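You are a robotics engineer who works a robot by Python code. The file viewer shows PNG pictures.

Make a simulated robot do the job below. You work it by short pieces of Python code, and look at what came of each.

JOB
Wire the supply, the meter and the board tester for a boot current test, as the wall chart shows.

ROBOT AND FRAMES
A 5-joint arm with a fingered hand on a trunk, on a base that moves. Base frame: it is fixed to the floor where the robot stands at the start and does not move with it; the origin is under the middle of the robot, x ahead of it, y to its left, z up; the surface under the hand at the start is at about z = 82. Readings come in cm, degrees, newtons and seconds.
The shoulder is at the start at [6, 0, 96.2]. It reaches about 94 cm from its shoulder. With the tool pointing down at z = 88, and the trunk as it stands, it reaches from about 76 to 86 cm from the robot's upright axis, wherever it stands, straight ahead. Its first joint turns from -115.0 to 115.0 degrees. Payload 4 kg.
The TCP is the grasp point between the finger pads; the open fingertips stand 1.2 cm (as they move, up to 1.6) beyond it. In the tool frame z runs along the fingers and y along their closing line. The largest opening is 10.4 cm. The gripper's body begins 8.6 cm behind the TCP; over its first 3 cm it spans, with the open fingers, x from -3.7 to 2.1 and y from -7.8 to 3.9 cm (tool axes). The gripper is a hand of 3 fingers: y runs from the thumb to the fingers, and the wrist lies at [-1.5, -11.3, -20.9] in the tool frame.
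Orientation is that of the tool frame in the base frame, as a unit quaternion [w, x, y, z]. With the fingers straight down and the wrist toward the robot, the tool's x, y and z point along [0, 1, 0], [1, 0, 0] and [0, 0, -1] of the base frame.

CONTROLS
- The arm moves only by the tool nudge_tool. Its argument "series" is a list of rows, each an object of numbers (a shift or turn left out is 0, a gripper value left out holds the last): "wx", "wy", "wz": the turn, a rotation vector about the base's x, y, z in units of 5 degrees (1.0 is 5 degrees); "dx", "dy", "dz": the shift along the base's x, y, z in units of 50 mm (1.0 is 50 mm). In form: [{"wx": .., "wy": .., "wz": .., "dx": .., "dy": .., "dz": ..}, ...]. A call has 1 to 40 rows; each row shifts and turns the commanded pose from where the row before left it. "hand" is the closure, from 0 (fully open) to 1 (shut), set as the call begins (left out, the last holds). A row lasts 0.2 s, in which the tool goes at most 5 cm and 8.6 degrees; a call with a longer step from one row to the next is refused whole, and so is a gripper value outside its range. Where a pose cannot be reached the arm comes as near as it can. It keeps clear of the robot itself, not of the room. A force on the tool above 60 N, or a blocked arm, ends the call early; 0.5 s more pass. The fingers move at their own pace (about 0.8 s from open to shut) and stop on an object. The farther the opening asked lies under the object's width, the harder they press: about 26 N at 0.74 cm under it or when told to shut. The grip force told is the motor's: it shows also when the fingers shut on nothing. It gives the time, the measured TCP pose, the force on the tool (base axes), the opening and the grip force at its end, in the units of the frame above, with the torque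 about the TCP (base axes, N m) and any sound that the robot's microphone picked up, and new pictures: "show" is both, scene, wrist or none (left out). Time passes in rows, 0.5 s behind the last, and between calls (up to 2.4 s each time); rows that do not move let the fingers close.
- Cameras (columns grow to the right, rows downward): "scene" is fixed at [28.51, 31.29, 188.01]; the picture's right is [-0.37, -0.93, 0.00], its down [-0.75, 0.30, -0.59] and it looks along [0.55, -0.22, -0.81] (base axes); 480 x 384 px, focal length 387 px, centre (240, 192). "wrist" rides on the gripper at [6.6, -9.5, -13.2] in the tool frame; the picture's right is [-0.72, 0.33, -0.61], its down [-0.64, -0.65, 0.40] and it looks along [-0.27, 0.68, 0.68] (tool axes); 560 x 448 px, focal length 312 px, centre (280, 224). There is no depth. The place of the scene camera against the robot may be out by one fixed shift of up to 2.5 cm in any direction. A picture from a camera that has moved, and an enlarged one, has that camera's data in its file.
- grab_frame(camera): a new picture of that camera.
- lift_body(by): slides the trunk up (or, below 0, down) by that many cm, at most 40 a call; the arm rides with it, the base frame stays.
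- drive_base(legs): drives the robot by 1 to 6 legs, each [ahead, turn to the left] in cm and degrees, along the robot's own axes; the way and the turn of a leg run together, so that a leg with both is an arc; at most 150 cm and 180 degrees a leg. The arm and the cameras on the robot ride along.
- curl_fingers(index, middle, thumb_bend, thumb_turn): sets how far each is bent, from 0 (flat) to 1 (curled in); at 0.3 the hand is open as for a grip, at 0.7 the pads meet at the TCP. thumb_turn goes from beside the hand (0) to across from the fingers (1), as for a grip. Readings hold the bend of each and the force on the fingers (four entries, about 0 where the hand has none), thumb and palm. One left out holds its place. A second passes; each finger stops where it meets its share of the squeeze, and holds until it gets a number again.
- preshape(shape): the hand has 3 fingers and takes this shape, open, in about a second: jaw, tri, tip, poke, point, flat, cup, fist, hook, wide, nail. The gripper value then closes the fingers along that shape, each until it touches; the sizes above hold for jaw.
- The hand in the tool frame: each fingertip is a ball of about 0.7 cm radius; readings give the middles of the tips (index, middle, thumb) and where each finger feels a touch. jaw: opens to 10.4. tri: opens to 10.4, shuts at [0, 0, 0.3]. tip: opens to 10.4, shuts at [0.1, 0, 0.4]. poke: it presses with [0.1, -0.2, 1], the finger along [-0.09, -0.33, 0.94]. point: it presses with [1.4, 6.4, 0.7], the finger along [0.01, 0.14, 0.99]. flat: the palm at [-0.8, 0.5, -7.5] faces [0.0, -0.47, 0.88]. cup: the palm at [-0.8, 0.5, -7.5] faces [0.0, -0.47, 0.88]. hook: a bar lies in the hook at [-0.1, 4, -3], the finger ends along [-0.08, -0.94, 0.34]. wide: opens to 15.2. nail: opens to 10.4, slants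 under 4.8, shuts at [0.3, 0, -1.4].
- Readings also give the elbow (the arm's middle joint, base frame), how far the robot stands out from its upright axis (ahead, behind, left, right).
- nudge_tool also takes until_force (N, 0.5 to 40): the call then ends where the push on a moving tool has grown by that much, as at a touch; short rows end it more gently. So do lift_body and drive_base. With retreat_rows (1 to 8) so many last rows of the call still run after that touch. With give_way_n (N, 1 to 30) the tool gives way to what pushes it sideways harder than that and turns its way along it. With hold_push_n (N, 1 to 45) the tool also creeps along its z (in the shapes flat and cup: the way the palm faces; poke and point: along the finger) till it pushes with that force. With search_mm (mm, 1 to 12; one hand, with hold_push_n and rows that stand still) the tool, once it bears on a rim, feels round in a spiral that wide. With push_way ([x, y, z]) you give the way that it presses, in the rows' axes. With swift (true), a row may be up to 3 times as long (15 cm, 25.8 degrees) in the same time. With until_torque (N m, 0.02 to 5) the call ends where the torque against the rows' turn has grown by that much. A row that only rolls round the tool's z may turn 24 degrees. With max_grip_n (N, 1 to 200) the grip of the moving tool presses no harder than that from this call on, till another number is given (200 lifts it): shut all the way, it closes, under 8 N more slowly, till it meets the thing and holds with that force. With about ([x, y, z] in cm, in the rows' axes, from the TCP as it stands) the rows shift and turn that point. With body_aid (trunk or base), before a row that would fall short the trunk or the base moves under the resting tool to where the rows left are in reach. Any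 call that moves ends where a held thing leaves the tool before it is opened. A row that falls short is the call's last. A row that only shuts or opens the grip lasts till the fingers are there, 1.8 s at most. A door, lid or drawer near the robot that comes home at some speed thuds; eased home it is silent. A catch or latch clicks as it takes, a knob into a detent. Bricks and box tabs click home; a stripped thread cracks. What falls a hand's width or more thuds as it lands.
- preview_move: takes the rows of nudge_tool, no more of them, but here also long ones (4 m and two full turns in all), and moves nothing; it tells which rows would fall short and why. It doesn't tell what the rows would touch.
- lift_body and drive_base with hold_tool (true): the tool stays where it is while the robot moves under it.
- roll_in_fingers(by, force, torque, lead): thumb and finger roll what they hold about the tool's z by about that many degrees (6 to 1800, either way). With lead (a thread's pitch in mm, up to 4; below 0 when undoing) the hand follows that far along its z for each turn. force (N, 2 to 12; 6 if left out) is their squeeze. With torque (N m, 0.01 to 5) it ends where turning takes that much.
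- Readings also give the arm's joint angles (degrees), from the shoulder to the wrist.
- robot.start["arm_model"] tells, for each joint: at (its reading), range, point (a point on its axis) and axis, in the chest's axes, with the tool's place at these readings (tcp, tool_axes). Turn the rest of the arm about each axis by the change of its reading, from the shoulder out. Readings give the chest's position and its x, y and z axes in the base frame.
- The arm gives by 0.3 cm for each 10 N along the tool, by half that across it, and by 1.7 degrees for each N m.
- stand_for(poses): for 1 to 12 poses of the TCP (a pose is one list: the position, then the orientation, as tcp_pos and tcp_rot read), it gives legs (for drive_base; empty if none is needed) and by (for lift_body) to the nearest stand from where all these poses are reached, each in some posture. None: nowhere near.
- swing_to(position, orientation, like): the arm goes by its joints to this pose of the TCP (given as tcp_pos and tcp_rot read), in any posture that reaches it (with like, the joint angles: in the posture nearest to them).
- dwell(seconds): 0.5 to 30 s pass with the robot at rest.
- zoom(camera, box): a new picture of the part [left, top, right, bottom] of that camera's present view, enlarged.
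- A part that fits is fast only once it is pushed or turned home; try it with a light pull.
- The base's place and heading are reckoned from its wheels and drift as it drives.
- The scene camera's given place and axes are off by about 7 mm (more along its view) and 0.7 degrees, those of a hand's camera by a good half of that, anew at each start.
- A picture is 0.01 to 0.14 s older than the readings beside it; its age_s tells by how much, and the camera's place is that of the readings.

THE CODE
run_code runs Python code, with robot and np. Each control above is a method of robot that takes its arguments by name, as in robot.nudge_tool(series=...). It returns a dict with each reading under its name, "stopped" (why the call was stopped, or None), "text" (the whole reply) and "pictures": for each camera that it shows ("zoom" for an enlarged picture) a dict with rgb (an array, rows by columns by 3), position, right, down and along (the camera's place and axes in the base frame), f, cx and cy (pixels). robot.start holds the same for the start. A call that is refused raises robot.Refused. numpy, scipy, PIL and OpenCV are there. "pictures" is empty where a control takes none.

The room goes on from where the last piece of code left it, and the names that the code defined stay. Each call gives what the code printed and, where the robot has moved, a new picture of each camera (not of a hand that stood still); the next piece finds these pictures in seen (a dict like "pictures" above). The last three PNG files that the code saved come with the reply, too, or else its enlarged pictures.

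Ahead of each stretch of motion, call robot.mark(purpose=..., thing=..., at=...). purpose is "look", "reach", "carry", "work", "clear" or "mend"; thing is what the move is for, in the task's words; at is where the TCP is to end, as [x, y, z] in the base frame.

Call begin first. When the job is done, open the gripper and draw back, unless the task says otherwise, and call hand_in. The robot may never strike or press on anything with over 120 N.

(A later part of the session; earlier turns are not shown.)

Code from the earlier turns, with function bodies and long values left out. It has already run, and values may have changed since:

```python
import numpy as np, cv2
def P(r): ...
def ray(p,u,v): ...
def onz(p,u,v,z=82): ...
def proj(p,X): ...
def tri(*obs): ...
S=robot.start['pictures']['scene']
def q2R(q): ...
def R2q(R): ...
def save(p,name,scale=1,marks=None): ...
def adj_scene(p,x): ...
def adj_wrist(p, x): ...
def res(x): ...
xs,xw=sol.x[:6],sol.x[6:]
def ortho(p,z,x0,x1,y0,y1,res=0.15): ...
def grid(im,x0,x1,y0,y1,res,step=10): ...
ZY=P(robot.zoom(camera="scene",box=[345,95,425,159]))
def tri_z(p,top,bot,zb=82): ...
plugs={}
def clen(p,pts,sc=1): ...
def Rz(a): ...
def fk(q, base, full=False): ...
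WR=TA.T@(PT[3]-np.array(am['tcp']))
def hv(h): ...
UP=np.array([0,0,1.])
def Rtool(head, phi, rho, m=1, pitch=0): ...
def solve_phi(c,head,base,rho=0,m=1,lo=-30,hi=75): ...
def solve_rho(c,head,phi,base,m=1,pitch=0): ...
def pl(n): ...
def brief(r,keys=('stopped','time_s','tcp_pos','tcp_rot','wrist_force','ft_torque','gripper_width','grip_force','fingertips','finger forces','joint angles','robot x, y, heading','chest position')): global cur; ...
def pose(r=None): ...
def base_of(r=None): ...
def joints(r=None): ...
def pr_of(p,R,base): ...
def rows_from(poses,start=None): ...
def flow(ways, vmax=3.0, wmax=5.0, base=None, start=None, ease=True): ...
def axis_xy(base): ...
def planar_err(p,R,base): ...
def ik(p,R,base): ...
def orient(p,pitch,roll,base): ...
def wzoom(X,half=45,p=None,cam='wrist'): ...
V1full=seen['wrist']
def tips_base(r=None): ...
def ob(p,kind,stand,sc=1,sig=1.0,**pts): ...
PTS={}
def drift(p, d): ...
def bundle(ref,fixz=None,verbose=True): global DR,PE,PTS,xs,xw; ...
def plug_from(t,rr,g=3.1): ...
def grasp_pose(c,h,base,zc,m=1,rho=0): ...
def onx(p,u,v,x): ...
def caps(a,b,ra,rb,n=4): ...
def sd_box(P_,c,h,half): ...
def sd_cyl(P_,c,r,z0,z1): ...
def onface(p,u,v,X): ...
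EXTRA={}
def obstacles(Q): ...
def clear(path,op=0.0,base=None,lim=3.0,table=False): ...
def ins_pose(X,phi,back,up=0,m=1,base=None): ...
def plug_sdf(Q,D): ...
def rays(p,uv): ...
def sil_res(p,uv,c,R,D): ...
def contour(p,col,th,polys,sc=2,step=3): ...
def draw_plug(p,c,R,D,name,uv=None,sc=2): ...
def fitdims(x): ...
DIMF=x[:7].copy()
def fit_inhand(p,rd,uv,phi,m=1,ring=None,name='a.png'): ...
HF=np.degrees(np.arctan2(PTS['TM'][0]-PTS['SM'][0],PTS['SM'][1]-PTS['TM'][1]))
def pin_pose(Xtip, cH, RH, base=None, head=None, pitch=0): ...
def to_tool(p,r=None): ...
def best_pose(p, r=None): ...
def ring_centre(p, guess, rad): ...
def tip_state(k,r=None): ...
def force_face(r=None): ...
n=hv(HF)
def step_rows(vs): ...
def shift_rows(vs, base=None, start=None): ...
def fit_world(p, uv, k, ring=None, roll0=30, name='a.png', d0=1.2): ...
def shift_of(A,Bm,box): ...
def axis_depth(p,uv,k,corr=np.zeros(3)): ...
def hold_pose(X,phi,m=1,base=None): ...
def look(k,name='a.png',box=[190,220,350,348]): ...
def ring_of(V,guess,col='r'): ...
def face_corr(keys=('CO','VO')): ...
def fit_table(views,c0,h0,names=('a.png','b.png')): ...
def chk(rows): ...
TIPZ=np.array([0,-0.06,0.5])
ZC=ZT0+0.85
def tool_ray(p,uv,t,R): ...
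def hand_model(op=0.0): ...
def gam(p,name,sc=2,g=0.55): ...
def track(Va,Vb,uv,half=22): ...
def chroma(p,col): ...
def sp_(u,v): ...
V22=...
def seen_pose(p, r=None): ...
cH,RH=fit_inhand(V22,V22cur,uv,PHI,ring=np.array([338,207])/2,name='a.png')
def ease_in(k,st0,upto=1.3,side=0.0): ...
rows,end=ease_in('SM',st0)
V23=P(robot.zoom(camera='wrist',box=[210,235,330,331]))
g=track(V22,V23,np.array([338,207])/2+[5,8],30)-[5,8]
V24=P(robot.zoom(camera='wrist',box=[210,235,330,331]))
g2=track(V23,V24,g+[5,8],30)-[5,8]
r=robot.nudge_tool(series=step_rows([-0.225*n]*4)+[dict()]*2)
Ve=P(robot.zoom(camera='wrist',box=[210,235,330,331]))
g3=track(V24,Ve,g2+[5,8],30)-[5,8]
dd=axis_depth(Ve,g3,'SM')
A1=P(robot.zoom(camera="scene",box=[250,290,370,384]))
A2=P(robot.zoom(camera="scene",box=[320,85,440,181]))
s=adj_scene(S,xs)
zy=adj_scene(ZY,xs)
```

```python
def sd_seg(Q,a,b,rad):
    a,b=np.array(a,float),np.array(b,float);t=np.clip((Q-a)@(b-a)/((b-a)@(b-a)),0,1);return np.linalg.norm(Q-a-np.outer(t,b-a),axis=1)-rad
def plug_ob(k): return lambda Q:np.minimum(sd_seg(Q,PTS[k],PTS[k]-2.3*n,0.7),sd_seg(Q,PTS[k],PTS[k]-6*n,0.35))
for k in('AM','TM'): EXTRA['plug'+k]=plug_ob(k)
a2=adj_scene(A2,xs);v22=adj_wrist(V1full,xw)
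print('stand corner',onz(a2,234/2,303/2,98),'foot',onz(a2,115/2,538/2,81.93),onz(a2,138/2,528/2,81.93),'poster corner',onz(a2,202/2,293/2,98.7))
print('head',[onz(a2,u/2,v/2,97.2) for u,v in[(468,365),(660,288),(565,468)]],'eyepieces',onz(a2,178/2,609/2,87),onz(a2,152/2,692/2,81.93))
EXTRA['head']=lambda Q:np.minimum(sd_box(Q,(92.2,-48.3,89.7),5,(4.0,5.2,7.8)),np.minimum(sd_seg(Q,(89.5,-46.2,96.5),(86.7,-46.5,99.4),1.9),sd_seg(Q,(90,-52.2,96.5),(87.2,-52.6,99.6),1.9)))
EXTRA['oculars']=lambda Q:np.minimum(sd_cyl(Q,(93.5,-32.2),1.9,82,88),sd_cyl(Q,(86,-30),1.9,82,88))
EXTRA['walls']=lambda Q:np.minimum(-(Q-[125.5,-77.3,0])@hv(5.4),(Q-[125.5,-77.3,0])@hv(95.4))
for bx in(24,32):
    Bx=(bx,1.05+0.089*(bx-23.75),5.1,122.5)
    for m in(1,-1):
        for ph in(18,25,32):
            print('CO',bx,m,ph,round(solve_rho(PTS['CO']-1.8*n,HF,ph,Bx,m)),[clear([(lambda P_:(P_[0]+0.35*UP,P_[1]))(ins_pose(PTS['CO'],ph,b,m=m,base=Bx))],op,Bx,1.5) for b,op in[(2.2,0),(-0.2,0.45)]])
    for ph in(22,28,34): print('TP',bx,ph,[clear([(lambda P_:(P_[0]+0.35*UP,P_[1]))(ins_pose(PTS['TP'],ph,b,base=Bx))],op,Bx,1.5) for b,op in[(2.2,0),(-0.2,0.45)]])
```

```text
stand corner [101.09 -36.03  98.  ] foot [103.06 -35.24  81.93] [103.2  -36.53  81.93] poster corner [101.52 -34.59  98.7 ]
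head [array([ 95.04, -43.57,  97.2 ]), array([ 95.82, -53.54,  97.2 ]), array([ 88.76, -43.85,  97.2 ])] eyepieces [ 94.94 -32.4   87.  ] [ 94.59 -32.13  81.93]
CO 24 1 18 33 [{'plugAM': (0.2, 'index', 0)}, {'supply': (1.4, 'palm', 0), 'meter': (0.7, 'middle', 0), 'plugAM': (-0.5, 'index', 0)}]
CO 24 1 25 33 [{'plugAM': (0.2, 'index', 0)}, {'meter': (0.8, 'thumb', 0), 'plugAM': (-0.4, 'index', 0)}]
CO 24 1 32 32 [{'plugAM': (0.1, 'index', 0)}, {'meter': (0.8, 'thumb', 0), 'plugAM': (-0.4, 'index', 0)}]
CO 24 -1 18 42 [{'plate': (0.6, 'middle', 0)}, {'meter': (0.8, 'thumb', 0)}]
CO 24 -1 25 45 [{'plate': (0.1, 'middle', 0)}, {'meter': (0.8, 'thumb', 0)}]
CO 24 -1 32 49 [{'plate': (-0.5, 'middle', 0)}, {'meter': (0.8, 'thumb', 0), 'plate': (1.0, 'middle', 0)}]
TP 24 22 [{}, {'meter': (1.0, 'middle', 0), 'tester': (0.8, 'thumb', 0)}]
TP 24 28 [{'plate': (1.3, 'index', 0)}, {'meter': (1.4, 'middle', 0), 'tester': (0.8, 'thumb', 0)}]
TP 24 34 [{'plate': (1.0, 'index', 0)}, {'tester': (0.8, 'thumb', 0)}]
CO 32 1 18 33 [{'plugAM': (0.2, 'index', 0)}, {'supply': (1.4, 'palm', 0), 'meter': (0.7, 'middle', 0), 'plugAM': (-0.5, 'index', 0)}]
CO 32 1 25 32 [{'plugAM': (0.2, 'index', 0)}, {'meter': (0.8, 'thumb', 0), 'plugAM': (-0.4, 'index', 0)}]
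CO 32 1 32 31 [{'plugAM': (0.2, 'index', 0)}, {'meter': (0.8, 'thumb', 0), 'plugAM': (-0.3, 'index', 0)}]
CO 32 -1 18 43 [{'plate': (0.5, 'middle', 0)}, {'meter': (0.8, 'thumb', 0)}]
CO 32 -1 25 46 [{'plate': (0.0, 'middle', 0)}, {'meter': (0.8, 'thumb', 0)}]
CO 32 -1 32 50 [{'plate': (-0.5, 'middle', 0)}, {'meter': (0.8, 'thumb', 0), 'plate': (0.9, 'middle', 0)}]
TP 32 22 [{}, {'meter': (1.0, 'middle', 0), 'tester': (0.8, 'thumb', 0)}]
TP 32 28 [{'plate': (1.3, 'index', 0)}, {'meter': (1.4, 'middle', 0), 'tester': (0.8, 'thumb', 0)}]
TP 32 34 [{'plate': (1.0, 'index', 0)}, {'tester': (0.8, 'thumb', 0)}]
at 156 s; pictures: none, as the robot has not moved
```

```python
cy,hy=plug_from(*plugs['y2'],3.0)
for bx,cz in[(43,112),(45,112),(45,116),(47,116),(47,122.5)]:
    Bx=(bx,1.05+0.089*(bx-23.75),5.1,cz)
    for pitch in(143,137,131):
        for roll in(0,12):
            p=np.r_[cy[:2],83.25];R=orient(p,pitch,roll,Bx);q,e=ik(p,R,Bx)
            if e>0.02: continue
            y=R[:,1];print(bx,cz,pitch,roll,'j4',q[2].round(),'skew',(hy-90-np.degrees(np.arctan2(y[1],y[0]))).round(),'tilt',np.degrees(np.arcsin(-y[2])).round(),clear([(p,R)],1.0,Bx,6))
```

```text
43 112 131 0 j4 28.0 skew 37.0 tilt -12.0 {'stand': (1.6, 'cam', 0), 'head': (1.1, 'forearm', 0)}
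43 112 131 12 j4 30.0 skew 47.0 tilt -11.0 {'stand': (2.5, 'cam', 0), 'head': (0.4, 'palm', 0)}
45 112 137 0 j4 21.0 skew 38.0 tilt -6.0 {'stand': (2.6, 'cam', 0), 'head': (2.6, 'forearm', 0)}
45 112 137 12 j4 26.0 skew 48.0 tilt -5.0 {'stand': (3.5, 'cam', 0), 'head': (2.2, 'palm', 0)}
45 112 131 0 j4 40.0 skew 38.0 tilt -12.0 {'stand': (1.6, 'cam', 0), 'head': (1.2, 'forearm', 0)}
45 112 131 12 j4 41.0 skew 48.0 tilt -11.0 {'stand': (2.4, 'cam', 0), 'head': (0.6, 'forearm', 0)}
45 116 131 0 j4 34.0 skew 38.0 tilt -12.0 {'stand': (1.6, 'cam', 0), 'head': (1.2, 'forearm', 0)}
45 116 131 12 j4 35.0 skew 48.0 tilt -11.0 {'stand': (2.4, 'cam', 0), 'head': (0.6, 'forearm', 0)}
47 116 137 0 j4 31.0 skew 39.0 tilt -6.0 {'stand': (2.6, 'cam', 0), 'head': (3.1, 'palm', 0)}
47 116 137 12 j4 33.0 skew 49.0 tilt -5.0 {'stand': (3.5, 'cam', 0), 'head': (2.4, 'palm', 0)}
47 116 131 0 j4 43.0 skew 39.0 tilt -12.0 {'stand': (1.5, 'cam', 0), 'head': (1.3, 'palm', 0)}
47 116 131 12 j4 44.0 skew 49.0 tilt -11.0 {'stand': (2.3, 'cam', 0), 'head': (0.7, 'palm', 0)}
47 122.5 131 0 j4 30.0 skew 39.0 tilt -12.0 {'stand': (1.5, 'cam', 0), 'head': (1.3, 'palm', 0)}
47 122.5 131 12 j4 31.0 skew 49.0 tilt -11.0 {'stand': (2.3, 'cam', 0), 'head': (0.7, 'palm', 0)}
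at 156 s; pictures: none, as the robot has not moved
```

```python
r=robot.nudge_tool(series=step_rows([-0.18*n])+[dict()]*2);brief(r,('stopped','tcp_pos'));print(force_face())
Ve=P(robot.zoom(camera='wrist',box=[210,235,330,331]));g3=track(V24,Ve,g2+[5,8],30)-[5,8];dd=axis_depth(Ve,g3,'SM');print(dd)
B=base_of();p0,R0_=pose();pr0=np.array(pr_of(p0,R0_,B));pr1=np.array([138.,-3.])
out=p0-3.2*R0_[:,2]+[0,0,0.8]
path=[(p0,R0_)]*2+flow([(out,pr0),(np.array([86,37,102.]),pr0),(np.array([84,12,115.]),pr0*0.65+pr1*0.35),(np.array([85,-22,120.]),pr0*0.25+pr1*0.75),(np.array([84,-51,120.]),pr1)],vmax=4.0,wmax=6)
rows=rows_from(path,(p0-0.08*n,R0_));chk(rows);cl=clear(path,0.5,lim=6);print(cl);pv=robot.preview_move(series=rows)['text'];print(pv)
if dd[0]>1.45 and 'every row' in pv:
    robot.mark(purpose='reach',thing='yellow lead, near plug',at=[float(cy[0]),float(cy[1]),83.2])
    r=robot.nudge_tool(series=rows,hand=0.72);brief(r)
    save(P(robot.zoom(camera='scene',box=[90,170,290,330])),'b.png',2.4)
```

```text
stopped : None
tcp_pos : [93.93, 45.22, 86.73]
* mean force : [3.76, 0.66, -0.71]
* touch : [[0.11, 0.62, 0.28], None, [-0.01, -0.58, 0.19]]
* joints allow a turn about the tool's z of : [10.0, 0.0]
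[ 3.81  0.3  -0.71]
(np.float64(1.83), array([-0.,  0.,  0.]))
36 rows, max step 4.06 8.24
{'supply': (0.8, 'thumb', 0), 'disc': (3.7, 'thumb', 0)}
every row is in reach
fingertips at the last pose, as now bent (base frame): [[84.6, -51.6, 119.9], [82.9, -51.1, 125.9], [83.3, -50.5, 119.8]]
stopped : None
time_s : 164.7
tcp_pos : [84.09, -50.89, 120.15]
tcp_rot : [0.05, 0.915, 0.401, 0.001]
wrist_force : [-0.2, -0.5, 0.7]
ft_torque : [-0.06, -0.03, -0.01]
gripper_width : 3.01
grip_force : 0.0
fingertips : [[0.0, 2.14, 0.38], [-0.76, -0.28, -4.68], [0.0, -2.26, 0.33]]
finger forces : [0.0, 0.0, 0.0, 0.0, 0.0, 0.0]
joint angles : [50.2, 45.9, 0.0, 55.9, 0.0, 35.9, -3.2]
robot x, y, heading : [23.91, 0.98, 4.9]
chest position : [23.7, 1.05, 122.52]
* joints allow a turn about the tool's z of : [0.0, 0.0]
at 165 s; pictures: scene, wrist, b.png
```

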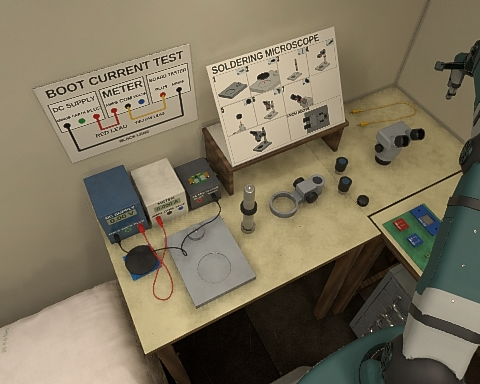

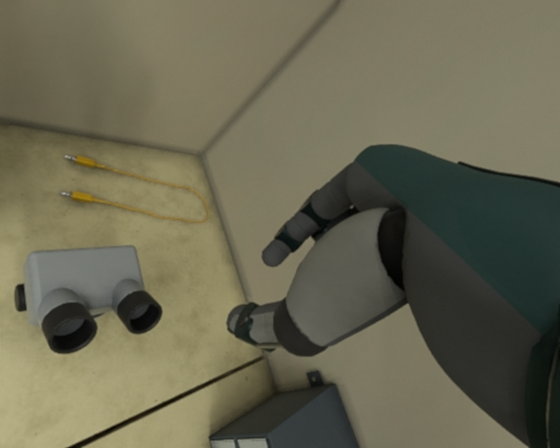

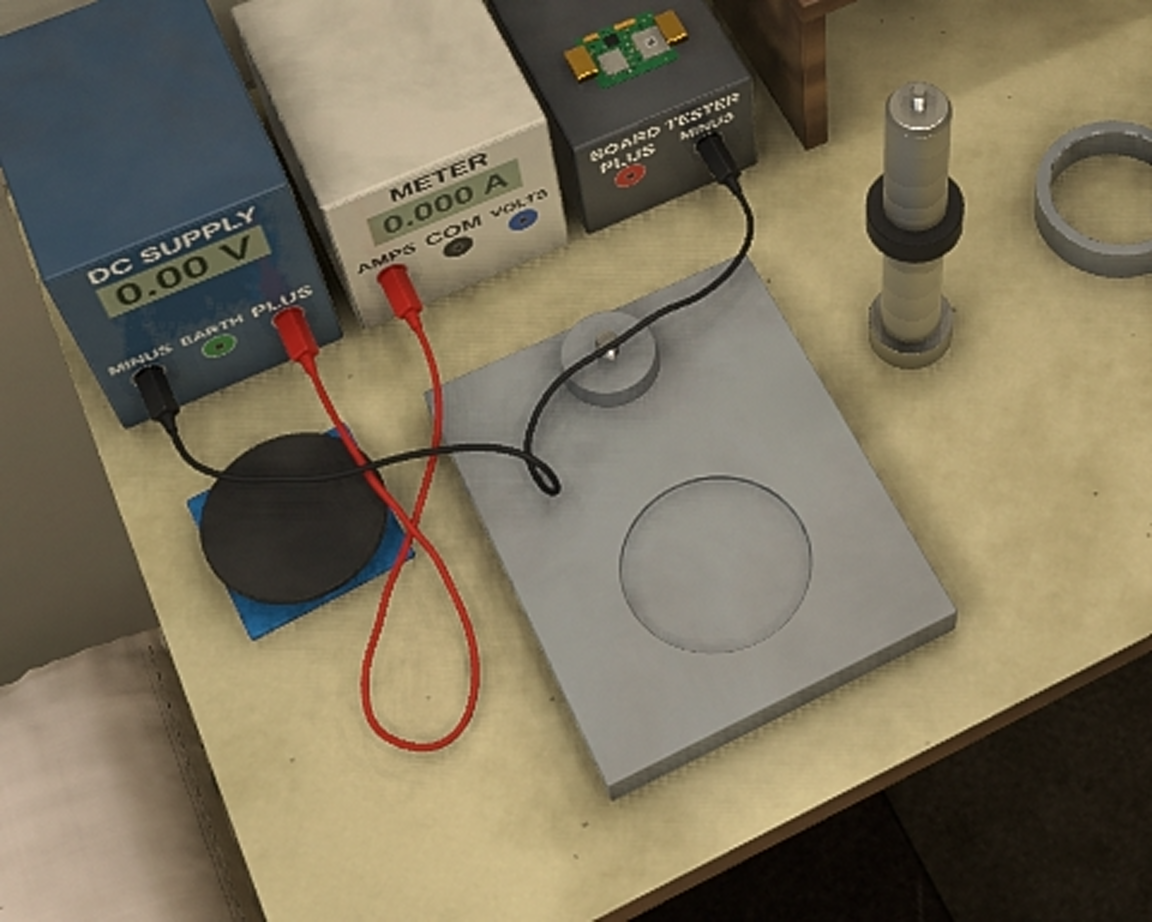

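```python
V25=P(robot.zoom(camera='wrist',box=[40,140,140,220]));V25full=seen['wrist'];save(adj_wrist(V25,xw),'a.png',2,[*plugs['y1'],*plugs['y2']])
Sbefore=P(robot.zoom(camera='scene',box=[90,170,290,330]))
r=robot.drive_base(legs=[[16,0.3]]);brief(r);print(r['stands out'])
A1=P(robot.zoom(camera="scene",box=[200,230,400,384]));gam(A1,'b.png',2.2)
```

```text
stopped : None
time_s : 166.7
tcp_pos : [100.27, -49.12, 120.18]
tcp_rot : [0.052, 0.913, 0.405, 0.002]
wrist_force : [0.4, 0.0, -0.3]
ft_torque : [-0.02, 0.01, 0.02]
gripper_width : 3.01
grip_force : 0.1
fingertips : [[0.0, 2.14, 0.38], [-0.76, -0.28, -4.68], [0.0, -2.26, 0.33]]
finger forces : [0.0, 0.1, 0.0, 0.1, 0.0, 0.1]
joint angles : [50.2, 45.7, 0.0, 56.4, 0.0, 35.4, -3.2]
robot x, y, heading : [39.71, 2.71, 5.8]
chest position : [39.67, 2.49, 122.53]
[59.3, 28.6, 32.6, 61.5]
at 167 s; pictures: scene, wrist, a.png, b.png
```

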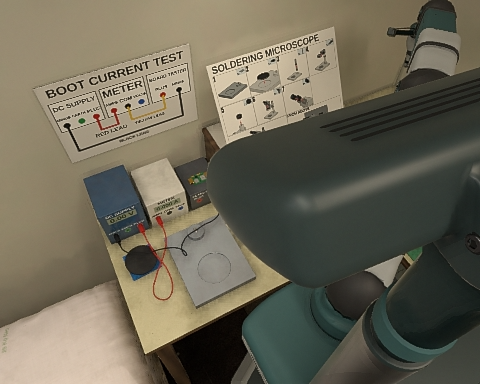

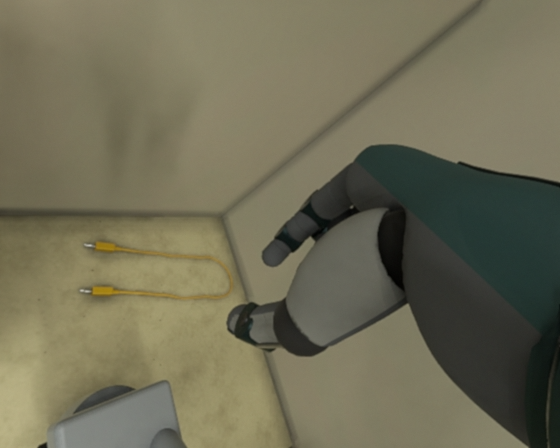

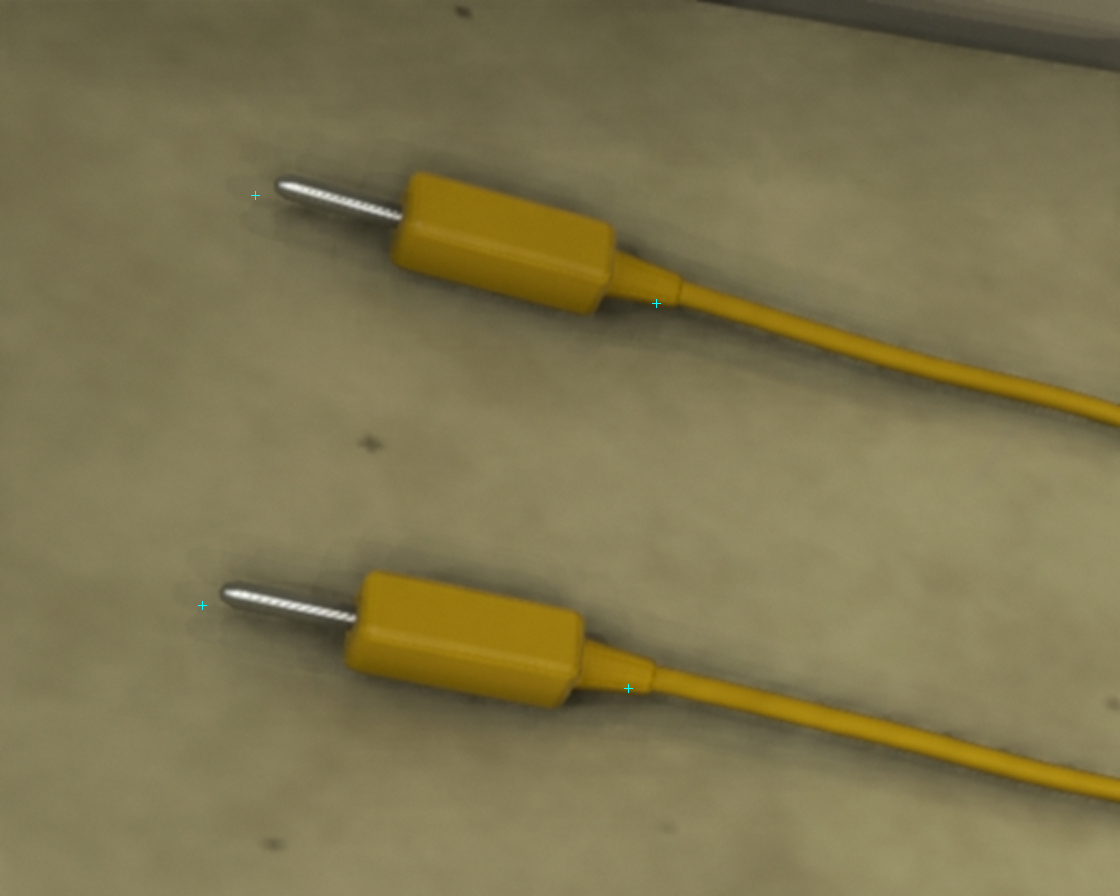

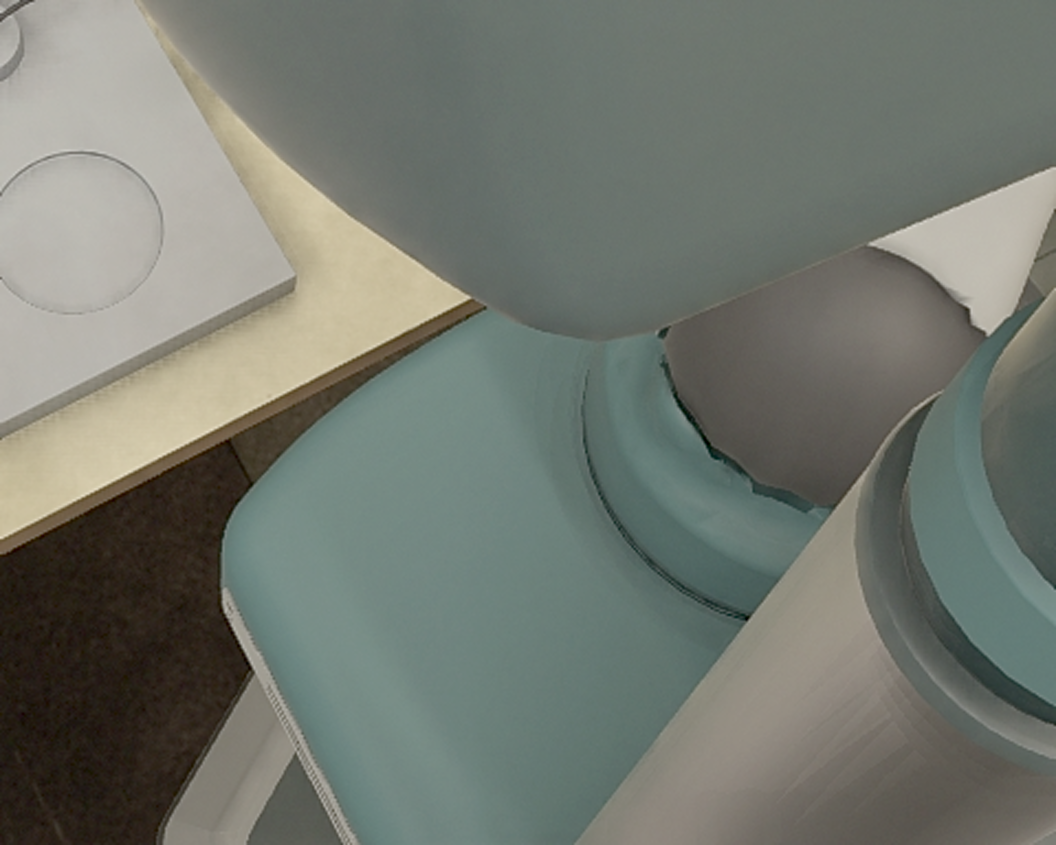

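```python
a1=adj_scene(A1,xs);B=base_of();print(B)
def in_base(X): return (np.array(X)-[B[0],B[1],0])@Rz(B[2])
for z in(6,10,20): print(z,[in_base(onz(a1,u/2.2,v/2.2,z)) for u,v in[(250,672),(205,750),(160,825),(162,844)]])
for z in(105,110,113): print('chest',z,[in_base(onz(a1,u/2.2,v/2.2,z)) for u,v in[(485,310),(370,378),(235,510),(222,580),(340,840)]])
a0=adj_scene(dict(A1,**{'f':387.1*480/180,'cx':(240-300)*480/180,'cy':(192-240)*480/180}),xs)
for nm,uv in[('leg1 near',(98,428)),('leg1 far',(72,392)),('leg1 right',(131,408)),('leg2',(193,402)),('drawer a',(263,453)),('drawer b',(468,751))]:
    X=onz(a0,uv[0]/2,uv[1]/2,0);print(nm,X,in_base(X))
print('edge',in_base(onz(a1,480/2.2,298/2.2,81.93)))
V26=P(robot.zoom(camera='wrist',box=[60,230,160,310]));w26=adj_wrist(V26,xw);w25=adj_wrist(V25,xw)
T=onz(w25,232/2,595/2,82.51);Rr=onz(w25,654/2,678/2,82.51);print('y2 from the last stand',T,Rr,np.linalg.norm(T-Rr),plug_from(T,Rr,2.8));save(w26,'a.png',2,[T,Rr])
```

```text
(39.67, 2.49, np.float64(5.525884539222354), 122.53)
6 [array([29.2 ,  7.32,  6.  ]), array([25.53, 13.54,  6.  ]), array([22.22, 19.4 ,  6.  ]), array([20.89, 19.89,  6.  ])]
10 [array([28.37,  7.85, 10.  ]), array([24.79, 13.93, 10.  ]), array([21.54, 19.66, 10.  ]), array([20.25, 20.14, 10.  ])]
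20 [array([26.31,  9.15, 20.  ]), array([22.93, 14.89, 20.  ]), array([19.86, 20.3 , 20.  ]), array([18.64, 20.75, 20.  ])]
chest 105 [array([ 17.01,   4.43, 105.  ]), array([ 16.7 ,  10.28, 105.  ]), array([ 14.49,  17.86, 105.  ]), array([ 12.31,  19.61, 105.  ]), array([  2.06,  20.14, 105.  ])]
chest 110 [array([ 15.48,   6.04, 110.  ]), array([ 15.19,  11.54, 110.  ]), array([ 13.11,  18.66, 110.  ]), array([ 11.06,  20.3 , 110.  ]), array([  1.44,  20.8 , 110.  ])]
chest 113 [array([ 14.56,   7.01, 113.  ]), array([ 14.28,  12.3 , 113.  ]), array([ 12.28,  19.14, 113.  ]), array([ 10.31,  20.72, 113.  ]), array([  1.06,  21.2 , 113.  ])]
leg1 near [ 69.5  -25.34   0.  ] [ 27.01 -30.57   0.  ]
leg1 far [ 73.29 -24.74   0.  ] [ 30.84 -30.34   0.  ]
leg1 right [ 69.96 -29.01   0.  ] [ 27.12 -34.27   0.  ]
leg2 [ 68.3  -34.51   0.  ] [ 24.94 -39.59   0.  ]
drawer a [ 61.92 -37.97   0.  ] [ 18.25 -42.42   0.  ]
drawer b [ 34.4  -40.69   0.  ] [ -9.4  -42.47   0.  ]
edge [24.8  -3.16 81.93]
y2 from the last stand [111.65 -50.34  82.51] [111.04 -55.59  82.51] 5.288749285898602 (array([111.32, -53.15,  82.51]), np.float64(83.45532109350738))
at 167 s; pictures: a.png
```

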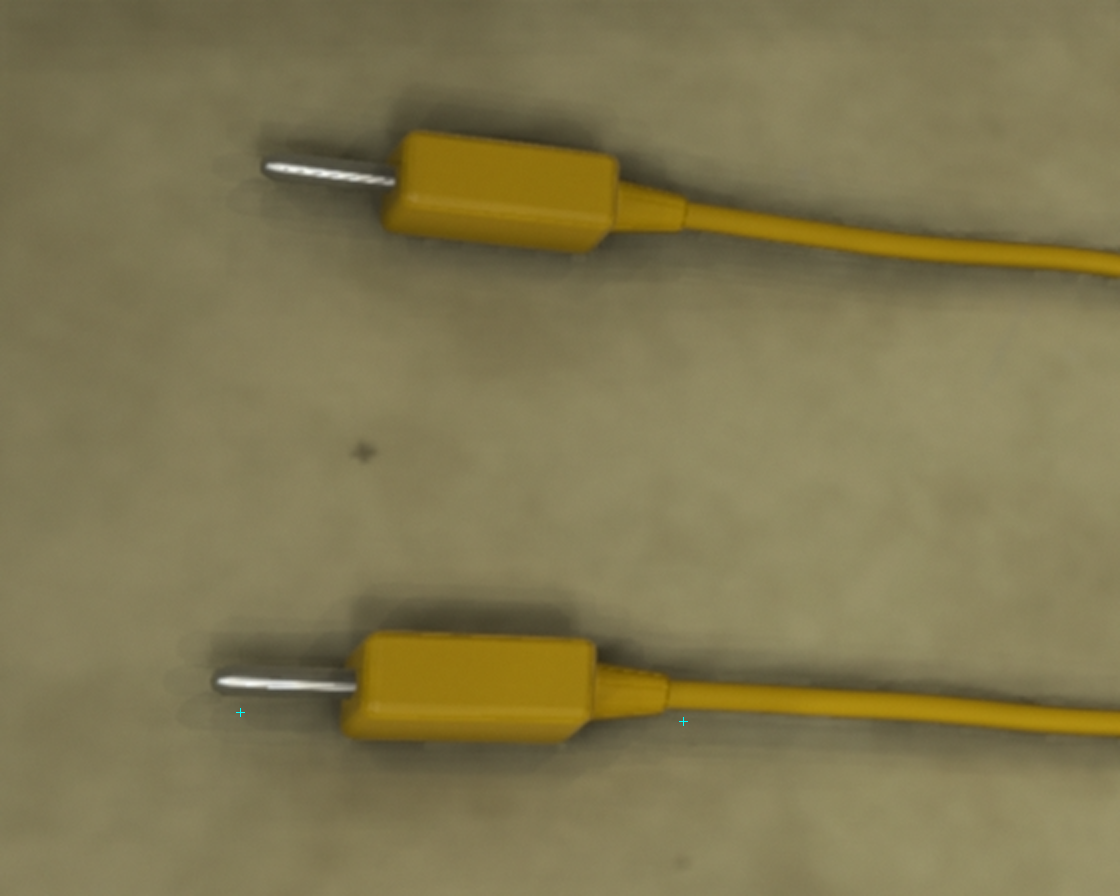

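```python
r=robot.drive_base(legs=[[7.3,0]]);brief(r,('stopped','tcp_pos','robot x, y, heading','chest position'))
if not r['stopped']:
    r=robot.lift_body(by=-10);brief(r)
    Vf=P(robot.grab_frame(camera='wrist'));V27=wzoom(np.array([111.8,-52.9,82.5]),60,adj_wrist(Vf,xw));save(adj_wrist(V27,xw),'a.png',2,[T,Rr])
```

```text
stopped : None
tcp_pos : [107.79, -48.53, 120.14]
robot x, y, heading : [47.08, 3.13, 5.5]
chest position : [47.2, 3.29, 122.59]
stopped : None
time_s : 170.0
tcp_pos : [107.86, -48.43, 110.2]
tcp_rot : [0.052, 0.913, 0.405, 0.002]
wrist_force : [0.3, -0.4, -0.1]
ft_torque : [-0.01, -0.02, 0.0]
gripper_width : 3.01
grip_force : 0.1
fingertips : [[0.0, 2.14, 0.38], [-0.76, -0.28, -4.68], [0.0, -2.26, 0.33]]
finger forces : [0.0, 0.0, 0.0, 0.0, 0.1, 0.1]
joint angles : [50.2, 45.8, 0.0, 56.4, 0.0, 35.2, -3.2]
robot x, y, heading : [47.08, 3.13, 5.5]
chest position : [47.26, 3.15, 112.88]
at 170 s; pictures: scene, wrist, a.png
```

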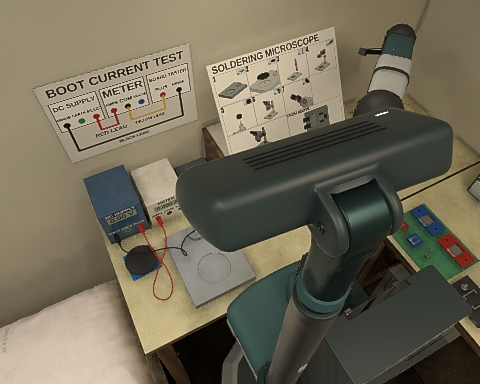

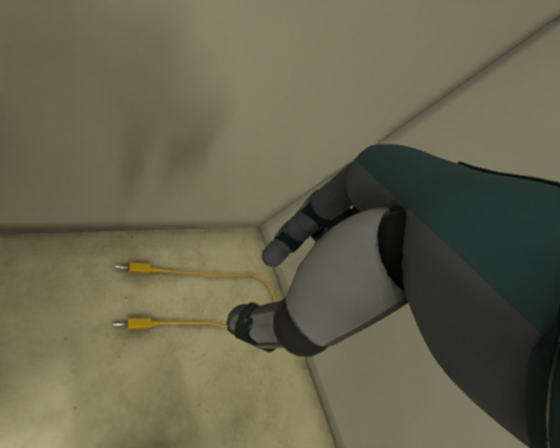

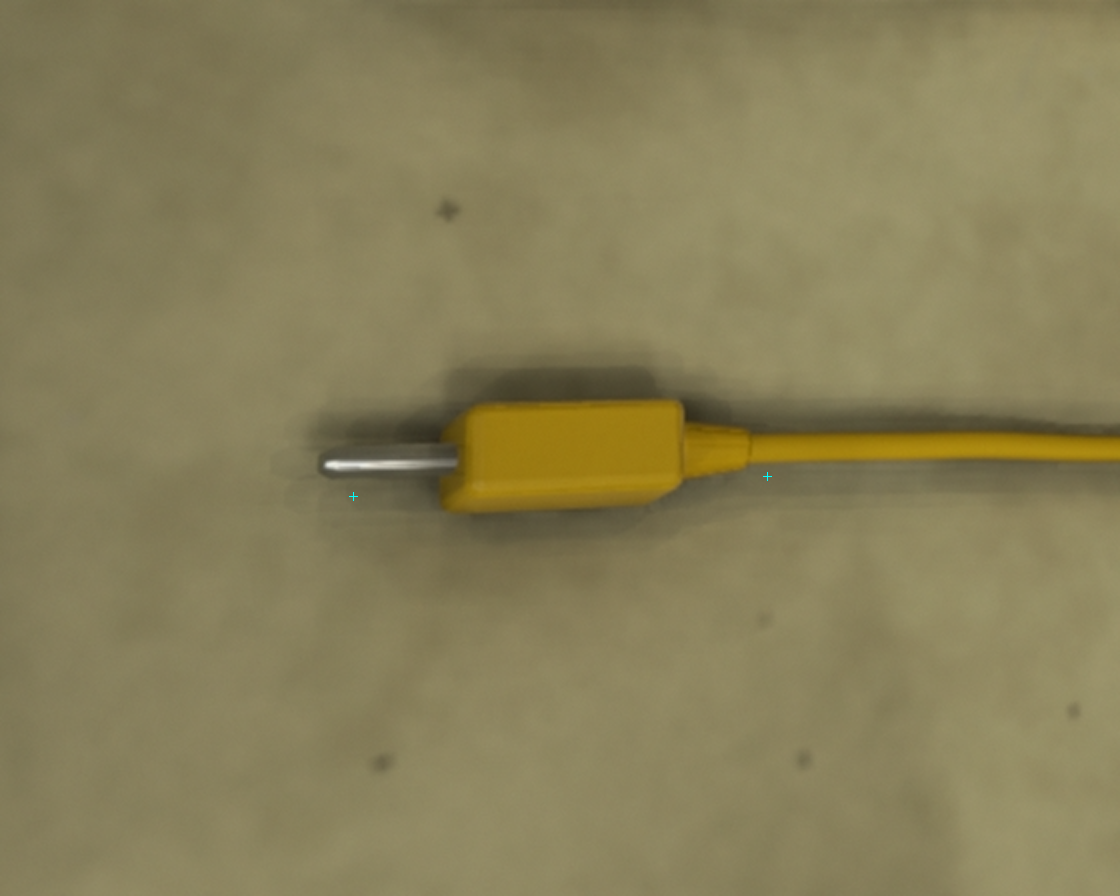

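```python
w27=adj_wrist(V27,xw);T2=onz(w27,332/2,463/2,82.51);R2=onz(w27,751/2,448/2,82.51);cY,hY=plug_from(T2,R2,2.8);print(T2,R2,np.linalg.norm(T2-R2),cY,hY)
OFF=(T2+R2-T-Rr)/2;OFF[2]=0;print('shift of the map',OFF)
_obst=obstacles
def obstacles(Q): return _obst(Q-OFF)
B=base_of();print(B)
def far_pose(pitch,roll,c,zc):
    p=np.r_[c[:2],zc]
    for i in range(3): R=orient(p,pitch,roll,B);p=np.r_[c[:2],zc]-R@TIPZ
    return p,orient(p,pitch,roll,B)
cg=cY-0.1*hv(hY)
for pitch in(140,139,138,137,136):
    for roll in(-5,0,5):
        p,R=far_pose(pitch,roll,cg,ZC+0.15);q,e=ik(p,R,B);y=R[:,1]
        print(pitch,roll,'j4',q[2].round(),e,'skew',(hY-90-np.degrees(np.arctan2(y[1],y[0]))).round(),'tilt',np.degrees(np.arcsin(-y[2])).round(),clear([(p,R)],1.0,B,6) if e<0.03 else '')
```

```text
[112.08 -50.13  82.51] [111.45 -55.42  82.51] 5.329831306240179 [111.74 -52.96  82.51] 83.18542358352643
shift of the map [0.42 0.19 0.  ]
(47.26, 3.15, np.float64(5.525884539222354), 112.88)
140 -5 j4 12.0 0.004 skew 34.0 tilt -3.0 {'stand': (-5.3, 'cam', 0), 'head': (3.6, 'forearm', 0)}
140 0 j4 18.0 0.0 skew 38.0 tilt -3.0 {'stand': (-6.6, 'cam', 0), 'head': (3.6, 'forearm', 0)}
140 5 j4 21.0 0.0 skew 43.0 tilt -3.0 {'stand': (-8.0, 'cam', 0), 'head': (3.5, 'forearm', 0), 'walls': (5.6, 'cam', 0)}
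139 -5 j4 23.0 0.0 skew 34.0 tilt -4.0 {'stand': (-5.2, 'cam', 0), 'head': (3.7, 'forearm', 0)}
139 0 j4 25.0 0.0 skew 38.0 tilt -4.0 {'stand': (-6.2, 'cam', 0), 'head': (3.6, 'forearm', 0)}
139 5 j4 26.0 0.0 skew 43.0 tilt -4.0 {'stand': (-7.5, 'cam', 0), 'head': (3.4, 'forearm', 0), 'walls': (5.6, 'cam', 0)}
138 -5 j4 28.0 0.0 skew 34.0 tilt -5.0 {'stand': (-5.1, 'cam', 0), 'head': (3.6, 'forearm', 0)}
138 0 j4 29.0 0.0 skew 38.0 tilt -5.0 {'stand': (-6.3, 'cam', 0), 'head': (3.4, 'forearm', 0)}
138 5 j4 30.0 0.0 skew 43.0 tilt -5.0 {'stand': (-7.0, 'cam', 0), 'head': (3.3, 'forearm', 0), 'walls': (5.6, 'cam', 0)}
137 -5 j4 31.0 0.0 skew 34.0 tilt -6.0 {'stand': (-5.0, 'cam', 0), 'head': (3.4, 'forearm', 0)}
137 0 j4 32.0 0.0 skew 38.0 tilt -6.0 {'stand': (-6.2, 'cam', 0), 'head': (3.3, 'forearm', 0)}
137 5 j4 33.0 0.0 skew 43.0 tilt -6.0 {'stand': (-6.4, 'cam', 0), 'head': (3.0, 'palm', 0), 'walls': (5.6, 'cam', 0)}
136 -5 j4 34.0 0.0 skew 34.0 tilt -7.0 {'stand': (-4.9, 'cam', 0), 'head': (3.3, 'forearm', 0)}
136 0 j4 35.0 0.0 skew 38.0 tilt -7.0 {'stand': (-6.1, 'cam', 0), 'head': (3.0, 'palm', 0)}
136 5 j4 36.0 0.0 skew 43.0 tilt -7.0 {'stand': (-6.4, 'cam', 0), 'head': (2.7, 'palm', 0), 'walls': (5.6, 'cam', 0)}
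at 170 s; pictures: none, as the robot has not moved
```

```python
CAMC=np.array([6.81,-10.56,-14.7])
def hand_model(op=0.0):
    H={}
    H['index']=caps((0,0.9+op,0.5),(0.1,1.6+op,-0.8),0.8,0.8,2)+caps((0.1,1.6+op,-0.8),(0.2,2.5+op*0.8,-2.9),0.85,0.9)+caps((0.2,2.5+op*0.8,-2.9),(0.6,3.0,-7.2),0.95,1.2)
    H['middle']=caps((-1.1,3.0,-7.2),(-1.1,2.6,-3.0),1.2,0.95)+caps((-1.1,2.6,-3),(-1,0.2,-2.8),0.95,0.9)+caps((-1,0.2,-2.8),(-0.9,-0.4,-5.2),0.9,0.8)
    H['thumb']=caps((0,-1.2-op,0.4),(0,-2.0-op,-1.4),0.9,1.0,3)+caps((0,-2-op,-1.4),(0,-3.3-op*0.6,-4.4),1.0,1.3)+caps((0,-3.0,-5.2),(0,-2.4,-8.5),1.7,1.9)
    H['palm']=caps((-0.4,2.6,-7.6),(-1.2,-4.5,-12),2.4,3.0)+caps((-1.5,-5.5,-13.2),WR,3.3,3.8,5)
    H['cam']=[(*CAMC,1.6)]+caps(CAMC,(1.5,-8.5,-16.5),0.9,1.0)
    return {k:np.array(v) for k,v in H.items()}
for pitch in(138.5,137.5):
    for roll in(-6,-3,0,3):
        p,R=far_pose(pitch,roll,cg,ZC+0.15);q,e=ik(p,R,B);y=R[:,1]
        print(pitch,roll,'j4',q[2].round(),e,'skew',(hY-90-np.degrees(np.arctan2(y[1],y[0]))).round(),'tilt',np.degrees(np.arcsin(-y[2])).round(),clear([(p,R)],1.0,B,6))
pg,Rg=far_pose(138,-2,cg,ZC+0.2);st0=best_pose(V27)
path=flow([(pg+[-0.6,0.4,12],(138,-2)),(pg+[0,0,3.0],(138,-2))],vmax=2.4,start=st0);rows=rows_from(path,st0);chk(rows);print(clear(path,1.0,B,6))
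print(robot.preview_move(series=rows_from(path+[(pg,Rg)],st0))['text'])
```

```text
138.5 -6 j4 26.0 0.0 skew 33.0 tilt -4.0 {'stand': (2.7, 'cam', 0), 'head': (3.7, 'forearm', 0)}
138.5 -3 j4 26.0 0.0 skew 36.0 tilt -4.0 {'stand': (2.9, 'cam', 0), 'head': (3.6, 'forearm', 0)}
138.5 0 j4 27.0 0.0 skew 38.0 tilt -5.0 {'stand': (3.1, 'cam', 0), 'head': (3.5, 'forearm', 0)}
138.5 3 j4 28.0 0.0 skew 41.0 tilt -4.0 {'stand': (3.4, 'cam', 0), 'head': (3.4, 'forearm', 0)}
137.5 -6 j4 30.0 0.0 skew 33.0 tilt -5.0 {'stand': (2.5, 'cam', 0), 'head': (3.5, 'forearm', 0)}
137.5 -3 j4 30.0 0.0 skew 36.0 tilt -5.0 {'stand': (2.7, 'cam', 0), 'head': (3.4, 'forearm', 0)}
137.5 0 j4 31.0 0.0 skew 38.0 tilt -6.0 {'stand': (2.9, 'cam', 0), 'head': (3.4, 'forearm', 0)}
137.5 3 j4 31.0 0.0 skew 41.0 tilt -5.0 {'stand': (3.2, 'cam', 0), 'head': (3.3, 'forearm', 0)}
13 rows, max step 2.29 0.31
{'stand': (-0.1, 'cam', 0), 'head': (5.4, 'palm', 12)}
every row is in reach
fingertips at the last pose, as now bent (base frame): [[113.3, -54.6, 83.2], [110.7, -53.1, 88.1], [110.0, -51.5, 82.9]]
at 170 s; pictures: scene, wrist
```

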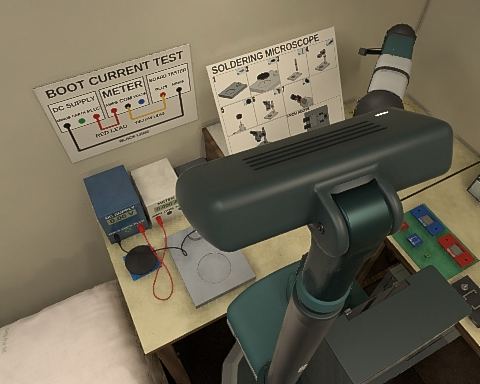

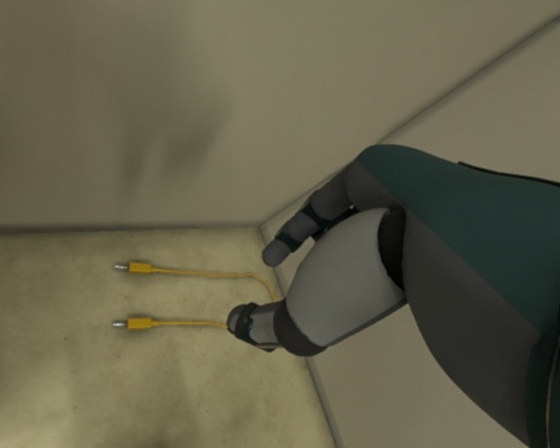

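```python
path=flow([(pg+[-0.3,0.0,21],(138,-2)),(pg+[0,0,2.0],(138,-2))],vmax=2.2,start=st0);rows=rows_from(path,st0);chk(rows)
print([clear([pp],1.0,B,9).get('stand') for pp in path[:7]],clear(path[3:],1.0,B,6))
pv=robot.preview_move(series=rows)['text'];print(pv)
if 'every row' in pv:
    robot.mark(purpose='reach',thing='yellow lead, near plug',at=[float(x) for x in pg])
    r=robot.nudge_tool(series=rows,hand=0.69);brief(r);print(path[-1][0])
    V28=P(robot.zoom(camera='wrist',box=[170,220,330,348]));draw_plug(adj_wrist(V28,xw),cY,Rz(hY),DIMF,'a.png')
```

```text
16 rows, max step 2.0 0.45
[(-0.0, 'cam', 0), (0.8, 'cam', 0), (2.1, 'cam', 0), (3.2, 'cam', 0), (3.8, 'cam', 0), (3.9, 'cam', 0), (3.9, 'cam', 0)] {'stand': (2.9, 'cam', 12), 'head': (4.9, 'palm', 12)}
every row is in reach
fingertips at the last pose, as now bent (base frame): [[113.3, -54.6, 85.2], [110.7, -53.0, 90.1], [110.0, -51.5, 84.9]]
stopped : None
time_s : 173.5
tcp_pos : [111.66, -52.96, 85.4]
tcp_rot : [0.044, 0.918, 0.393, 0.006]
wrist_force : [-0.1, -0.3, -0.5]
ft_torque : [0.04, -0.05, 0.05]
gripper_width : 3.26
grip_force : 0.1
fingertips : [[0.02, 2.33, 0.45], [-0.76, -0.28, -4.68], [-0.03, -2.41, 0.36]]
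finger forces : [0.0, 0.0, 0.0, 0.1, 0.0, 0.0]
joint angles : [50.6, 80.6, 0.0, 30.7, 0.0, 26.8, -1.9]
robot x, y, heading : [47.08, 3.13, 5.5]
chest position : [47.28, 3.14, 112.88]
* joints allow a turn about the tool's z of : [0.0, 0.0]
[111.75 -53.06  85.48]
at 174 s; pictures: scene, wrist, a.png
```

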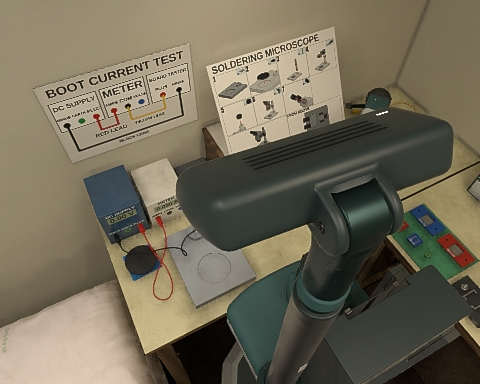

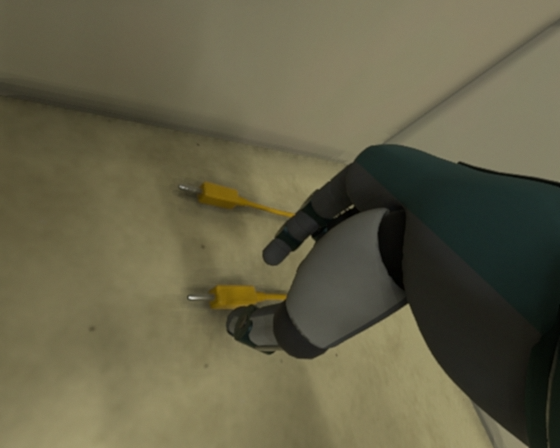

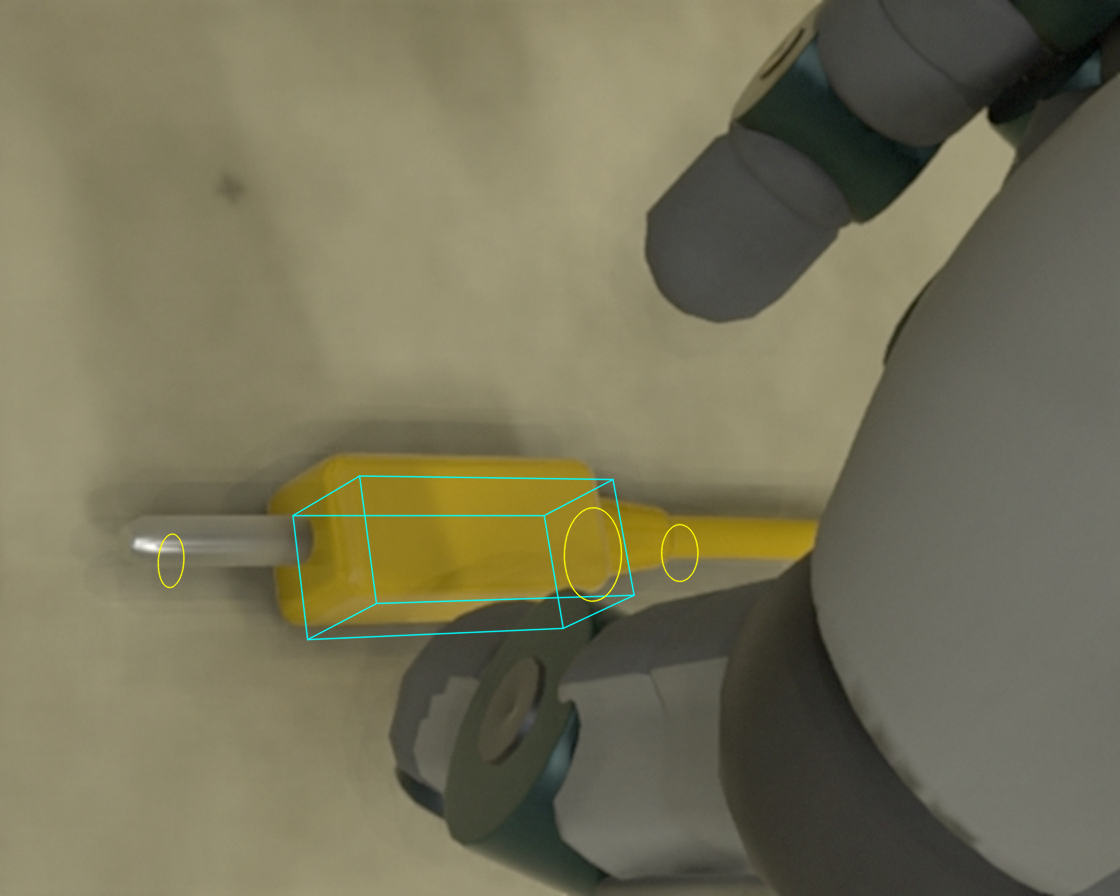

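```python
w28=adj_wrist(V28,xw);T2=onz(w28,145/2,540/2,82.51);R2=onz(w28,667/2,538/2,82.51);cY,hY=plug_from(T2,R2,2.8);print(np.linalg.norm(T2-R2),cY,hY)
cg=cY-0.05*hv(hY);pg,Rg=far_pose(138.7,-4,cg,ZC+0.05);st0=best_pose(V28);print(pg,ik(pg,Rg,B))
path=[(st0[0]+(pg-st0[0])*np.array([min(1,2*u),min(1,2*u),u]),Rg) for u in(0.25,0.5,0.7,0.85,0.95,1.0)];rows=rows_from(path,st0)+[dict()]*2;chk(rows)
pv=robot.preview_move(series=rows)['text'];print(pv)
if 'every row' in pv:
    r=robot.nudge_tool(series=rows);brief(r,('stopped','tcp_pos','wrist_force','finger forces'))
    Va=P(robot.zoom(camera='wrist',box=[170,220,330,348]));save(Va,'a.png',2)
    r=robot.nudge_tool(series=[dict()],hand=1.0,max_grip_n=7);brief(r,('stopped','tcp_pos','wrist_force','finger forces','gripper_width','fingertips'))
    Vb=P(robot.zoom(camera='wrist',box=[170,220,330,348]));save(Vb,'b.png',2);CMD=(pg,Rg)
```

```text
5.2689903077329365 [111.91 -52.83  82.51] 82.93507449836662
[111.94 -52.87  83.33] (array([50.37, 85.08, 25.01, 28.61, -4.  ]), 0.0)
8 rows, max step 0.51 2.34
every row is in reach
fingertips at the last pose, as now bent (base frame): [[113.6, -54.4, 83.2], [111.0, -52.9, 88.1], [110.1, -51.3, 82.9]]
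stopped : None
tcp_pos : [111.8, -53.0, 83.45]
wrist_force : [0.2, 0.4, 1.3]
finger forces : [0.0, 0.1, 0.1, 0.1, 1.5, 0.0]
* mean force : [-0.02, 0.35, 1.29]
* touch : [None, None, [0.35, -2.73, 1.21]]
* joints allow a turn about the tool's z of : [0.0, 0.0]
stopped : None
tcp_pos : [111.77, -53.02, 83.31]
wrist_force : [0.3, -0.6, -0.5]
finger forces : [6.1, 0.0, 0.0, 0.1, 6.1, 0.1]
gripper_width : 0.99
fingertips : [[0.11, 1.06, 0.42], [-0.81, -0.3, -5.22], [0.01, -1.07, 0.32]]
* mean force : [-0.14, 0.29, 1.32]
* touch : [[0.04, 0.71, 0.37], None, [0.19, -0.56, 0.35]]
* joints allow a turn about the tool's z of : [0.0, 0.0]
at 177 s; pictures: scene, wrist, a.png, b.png
```

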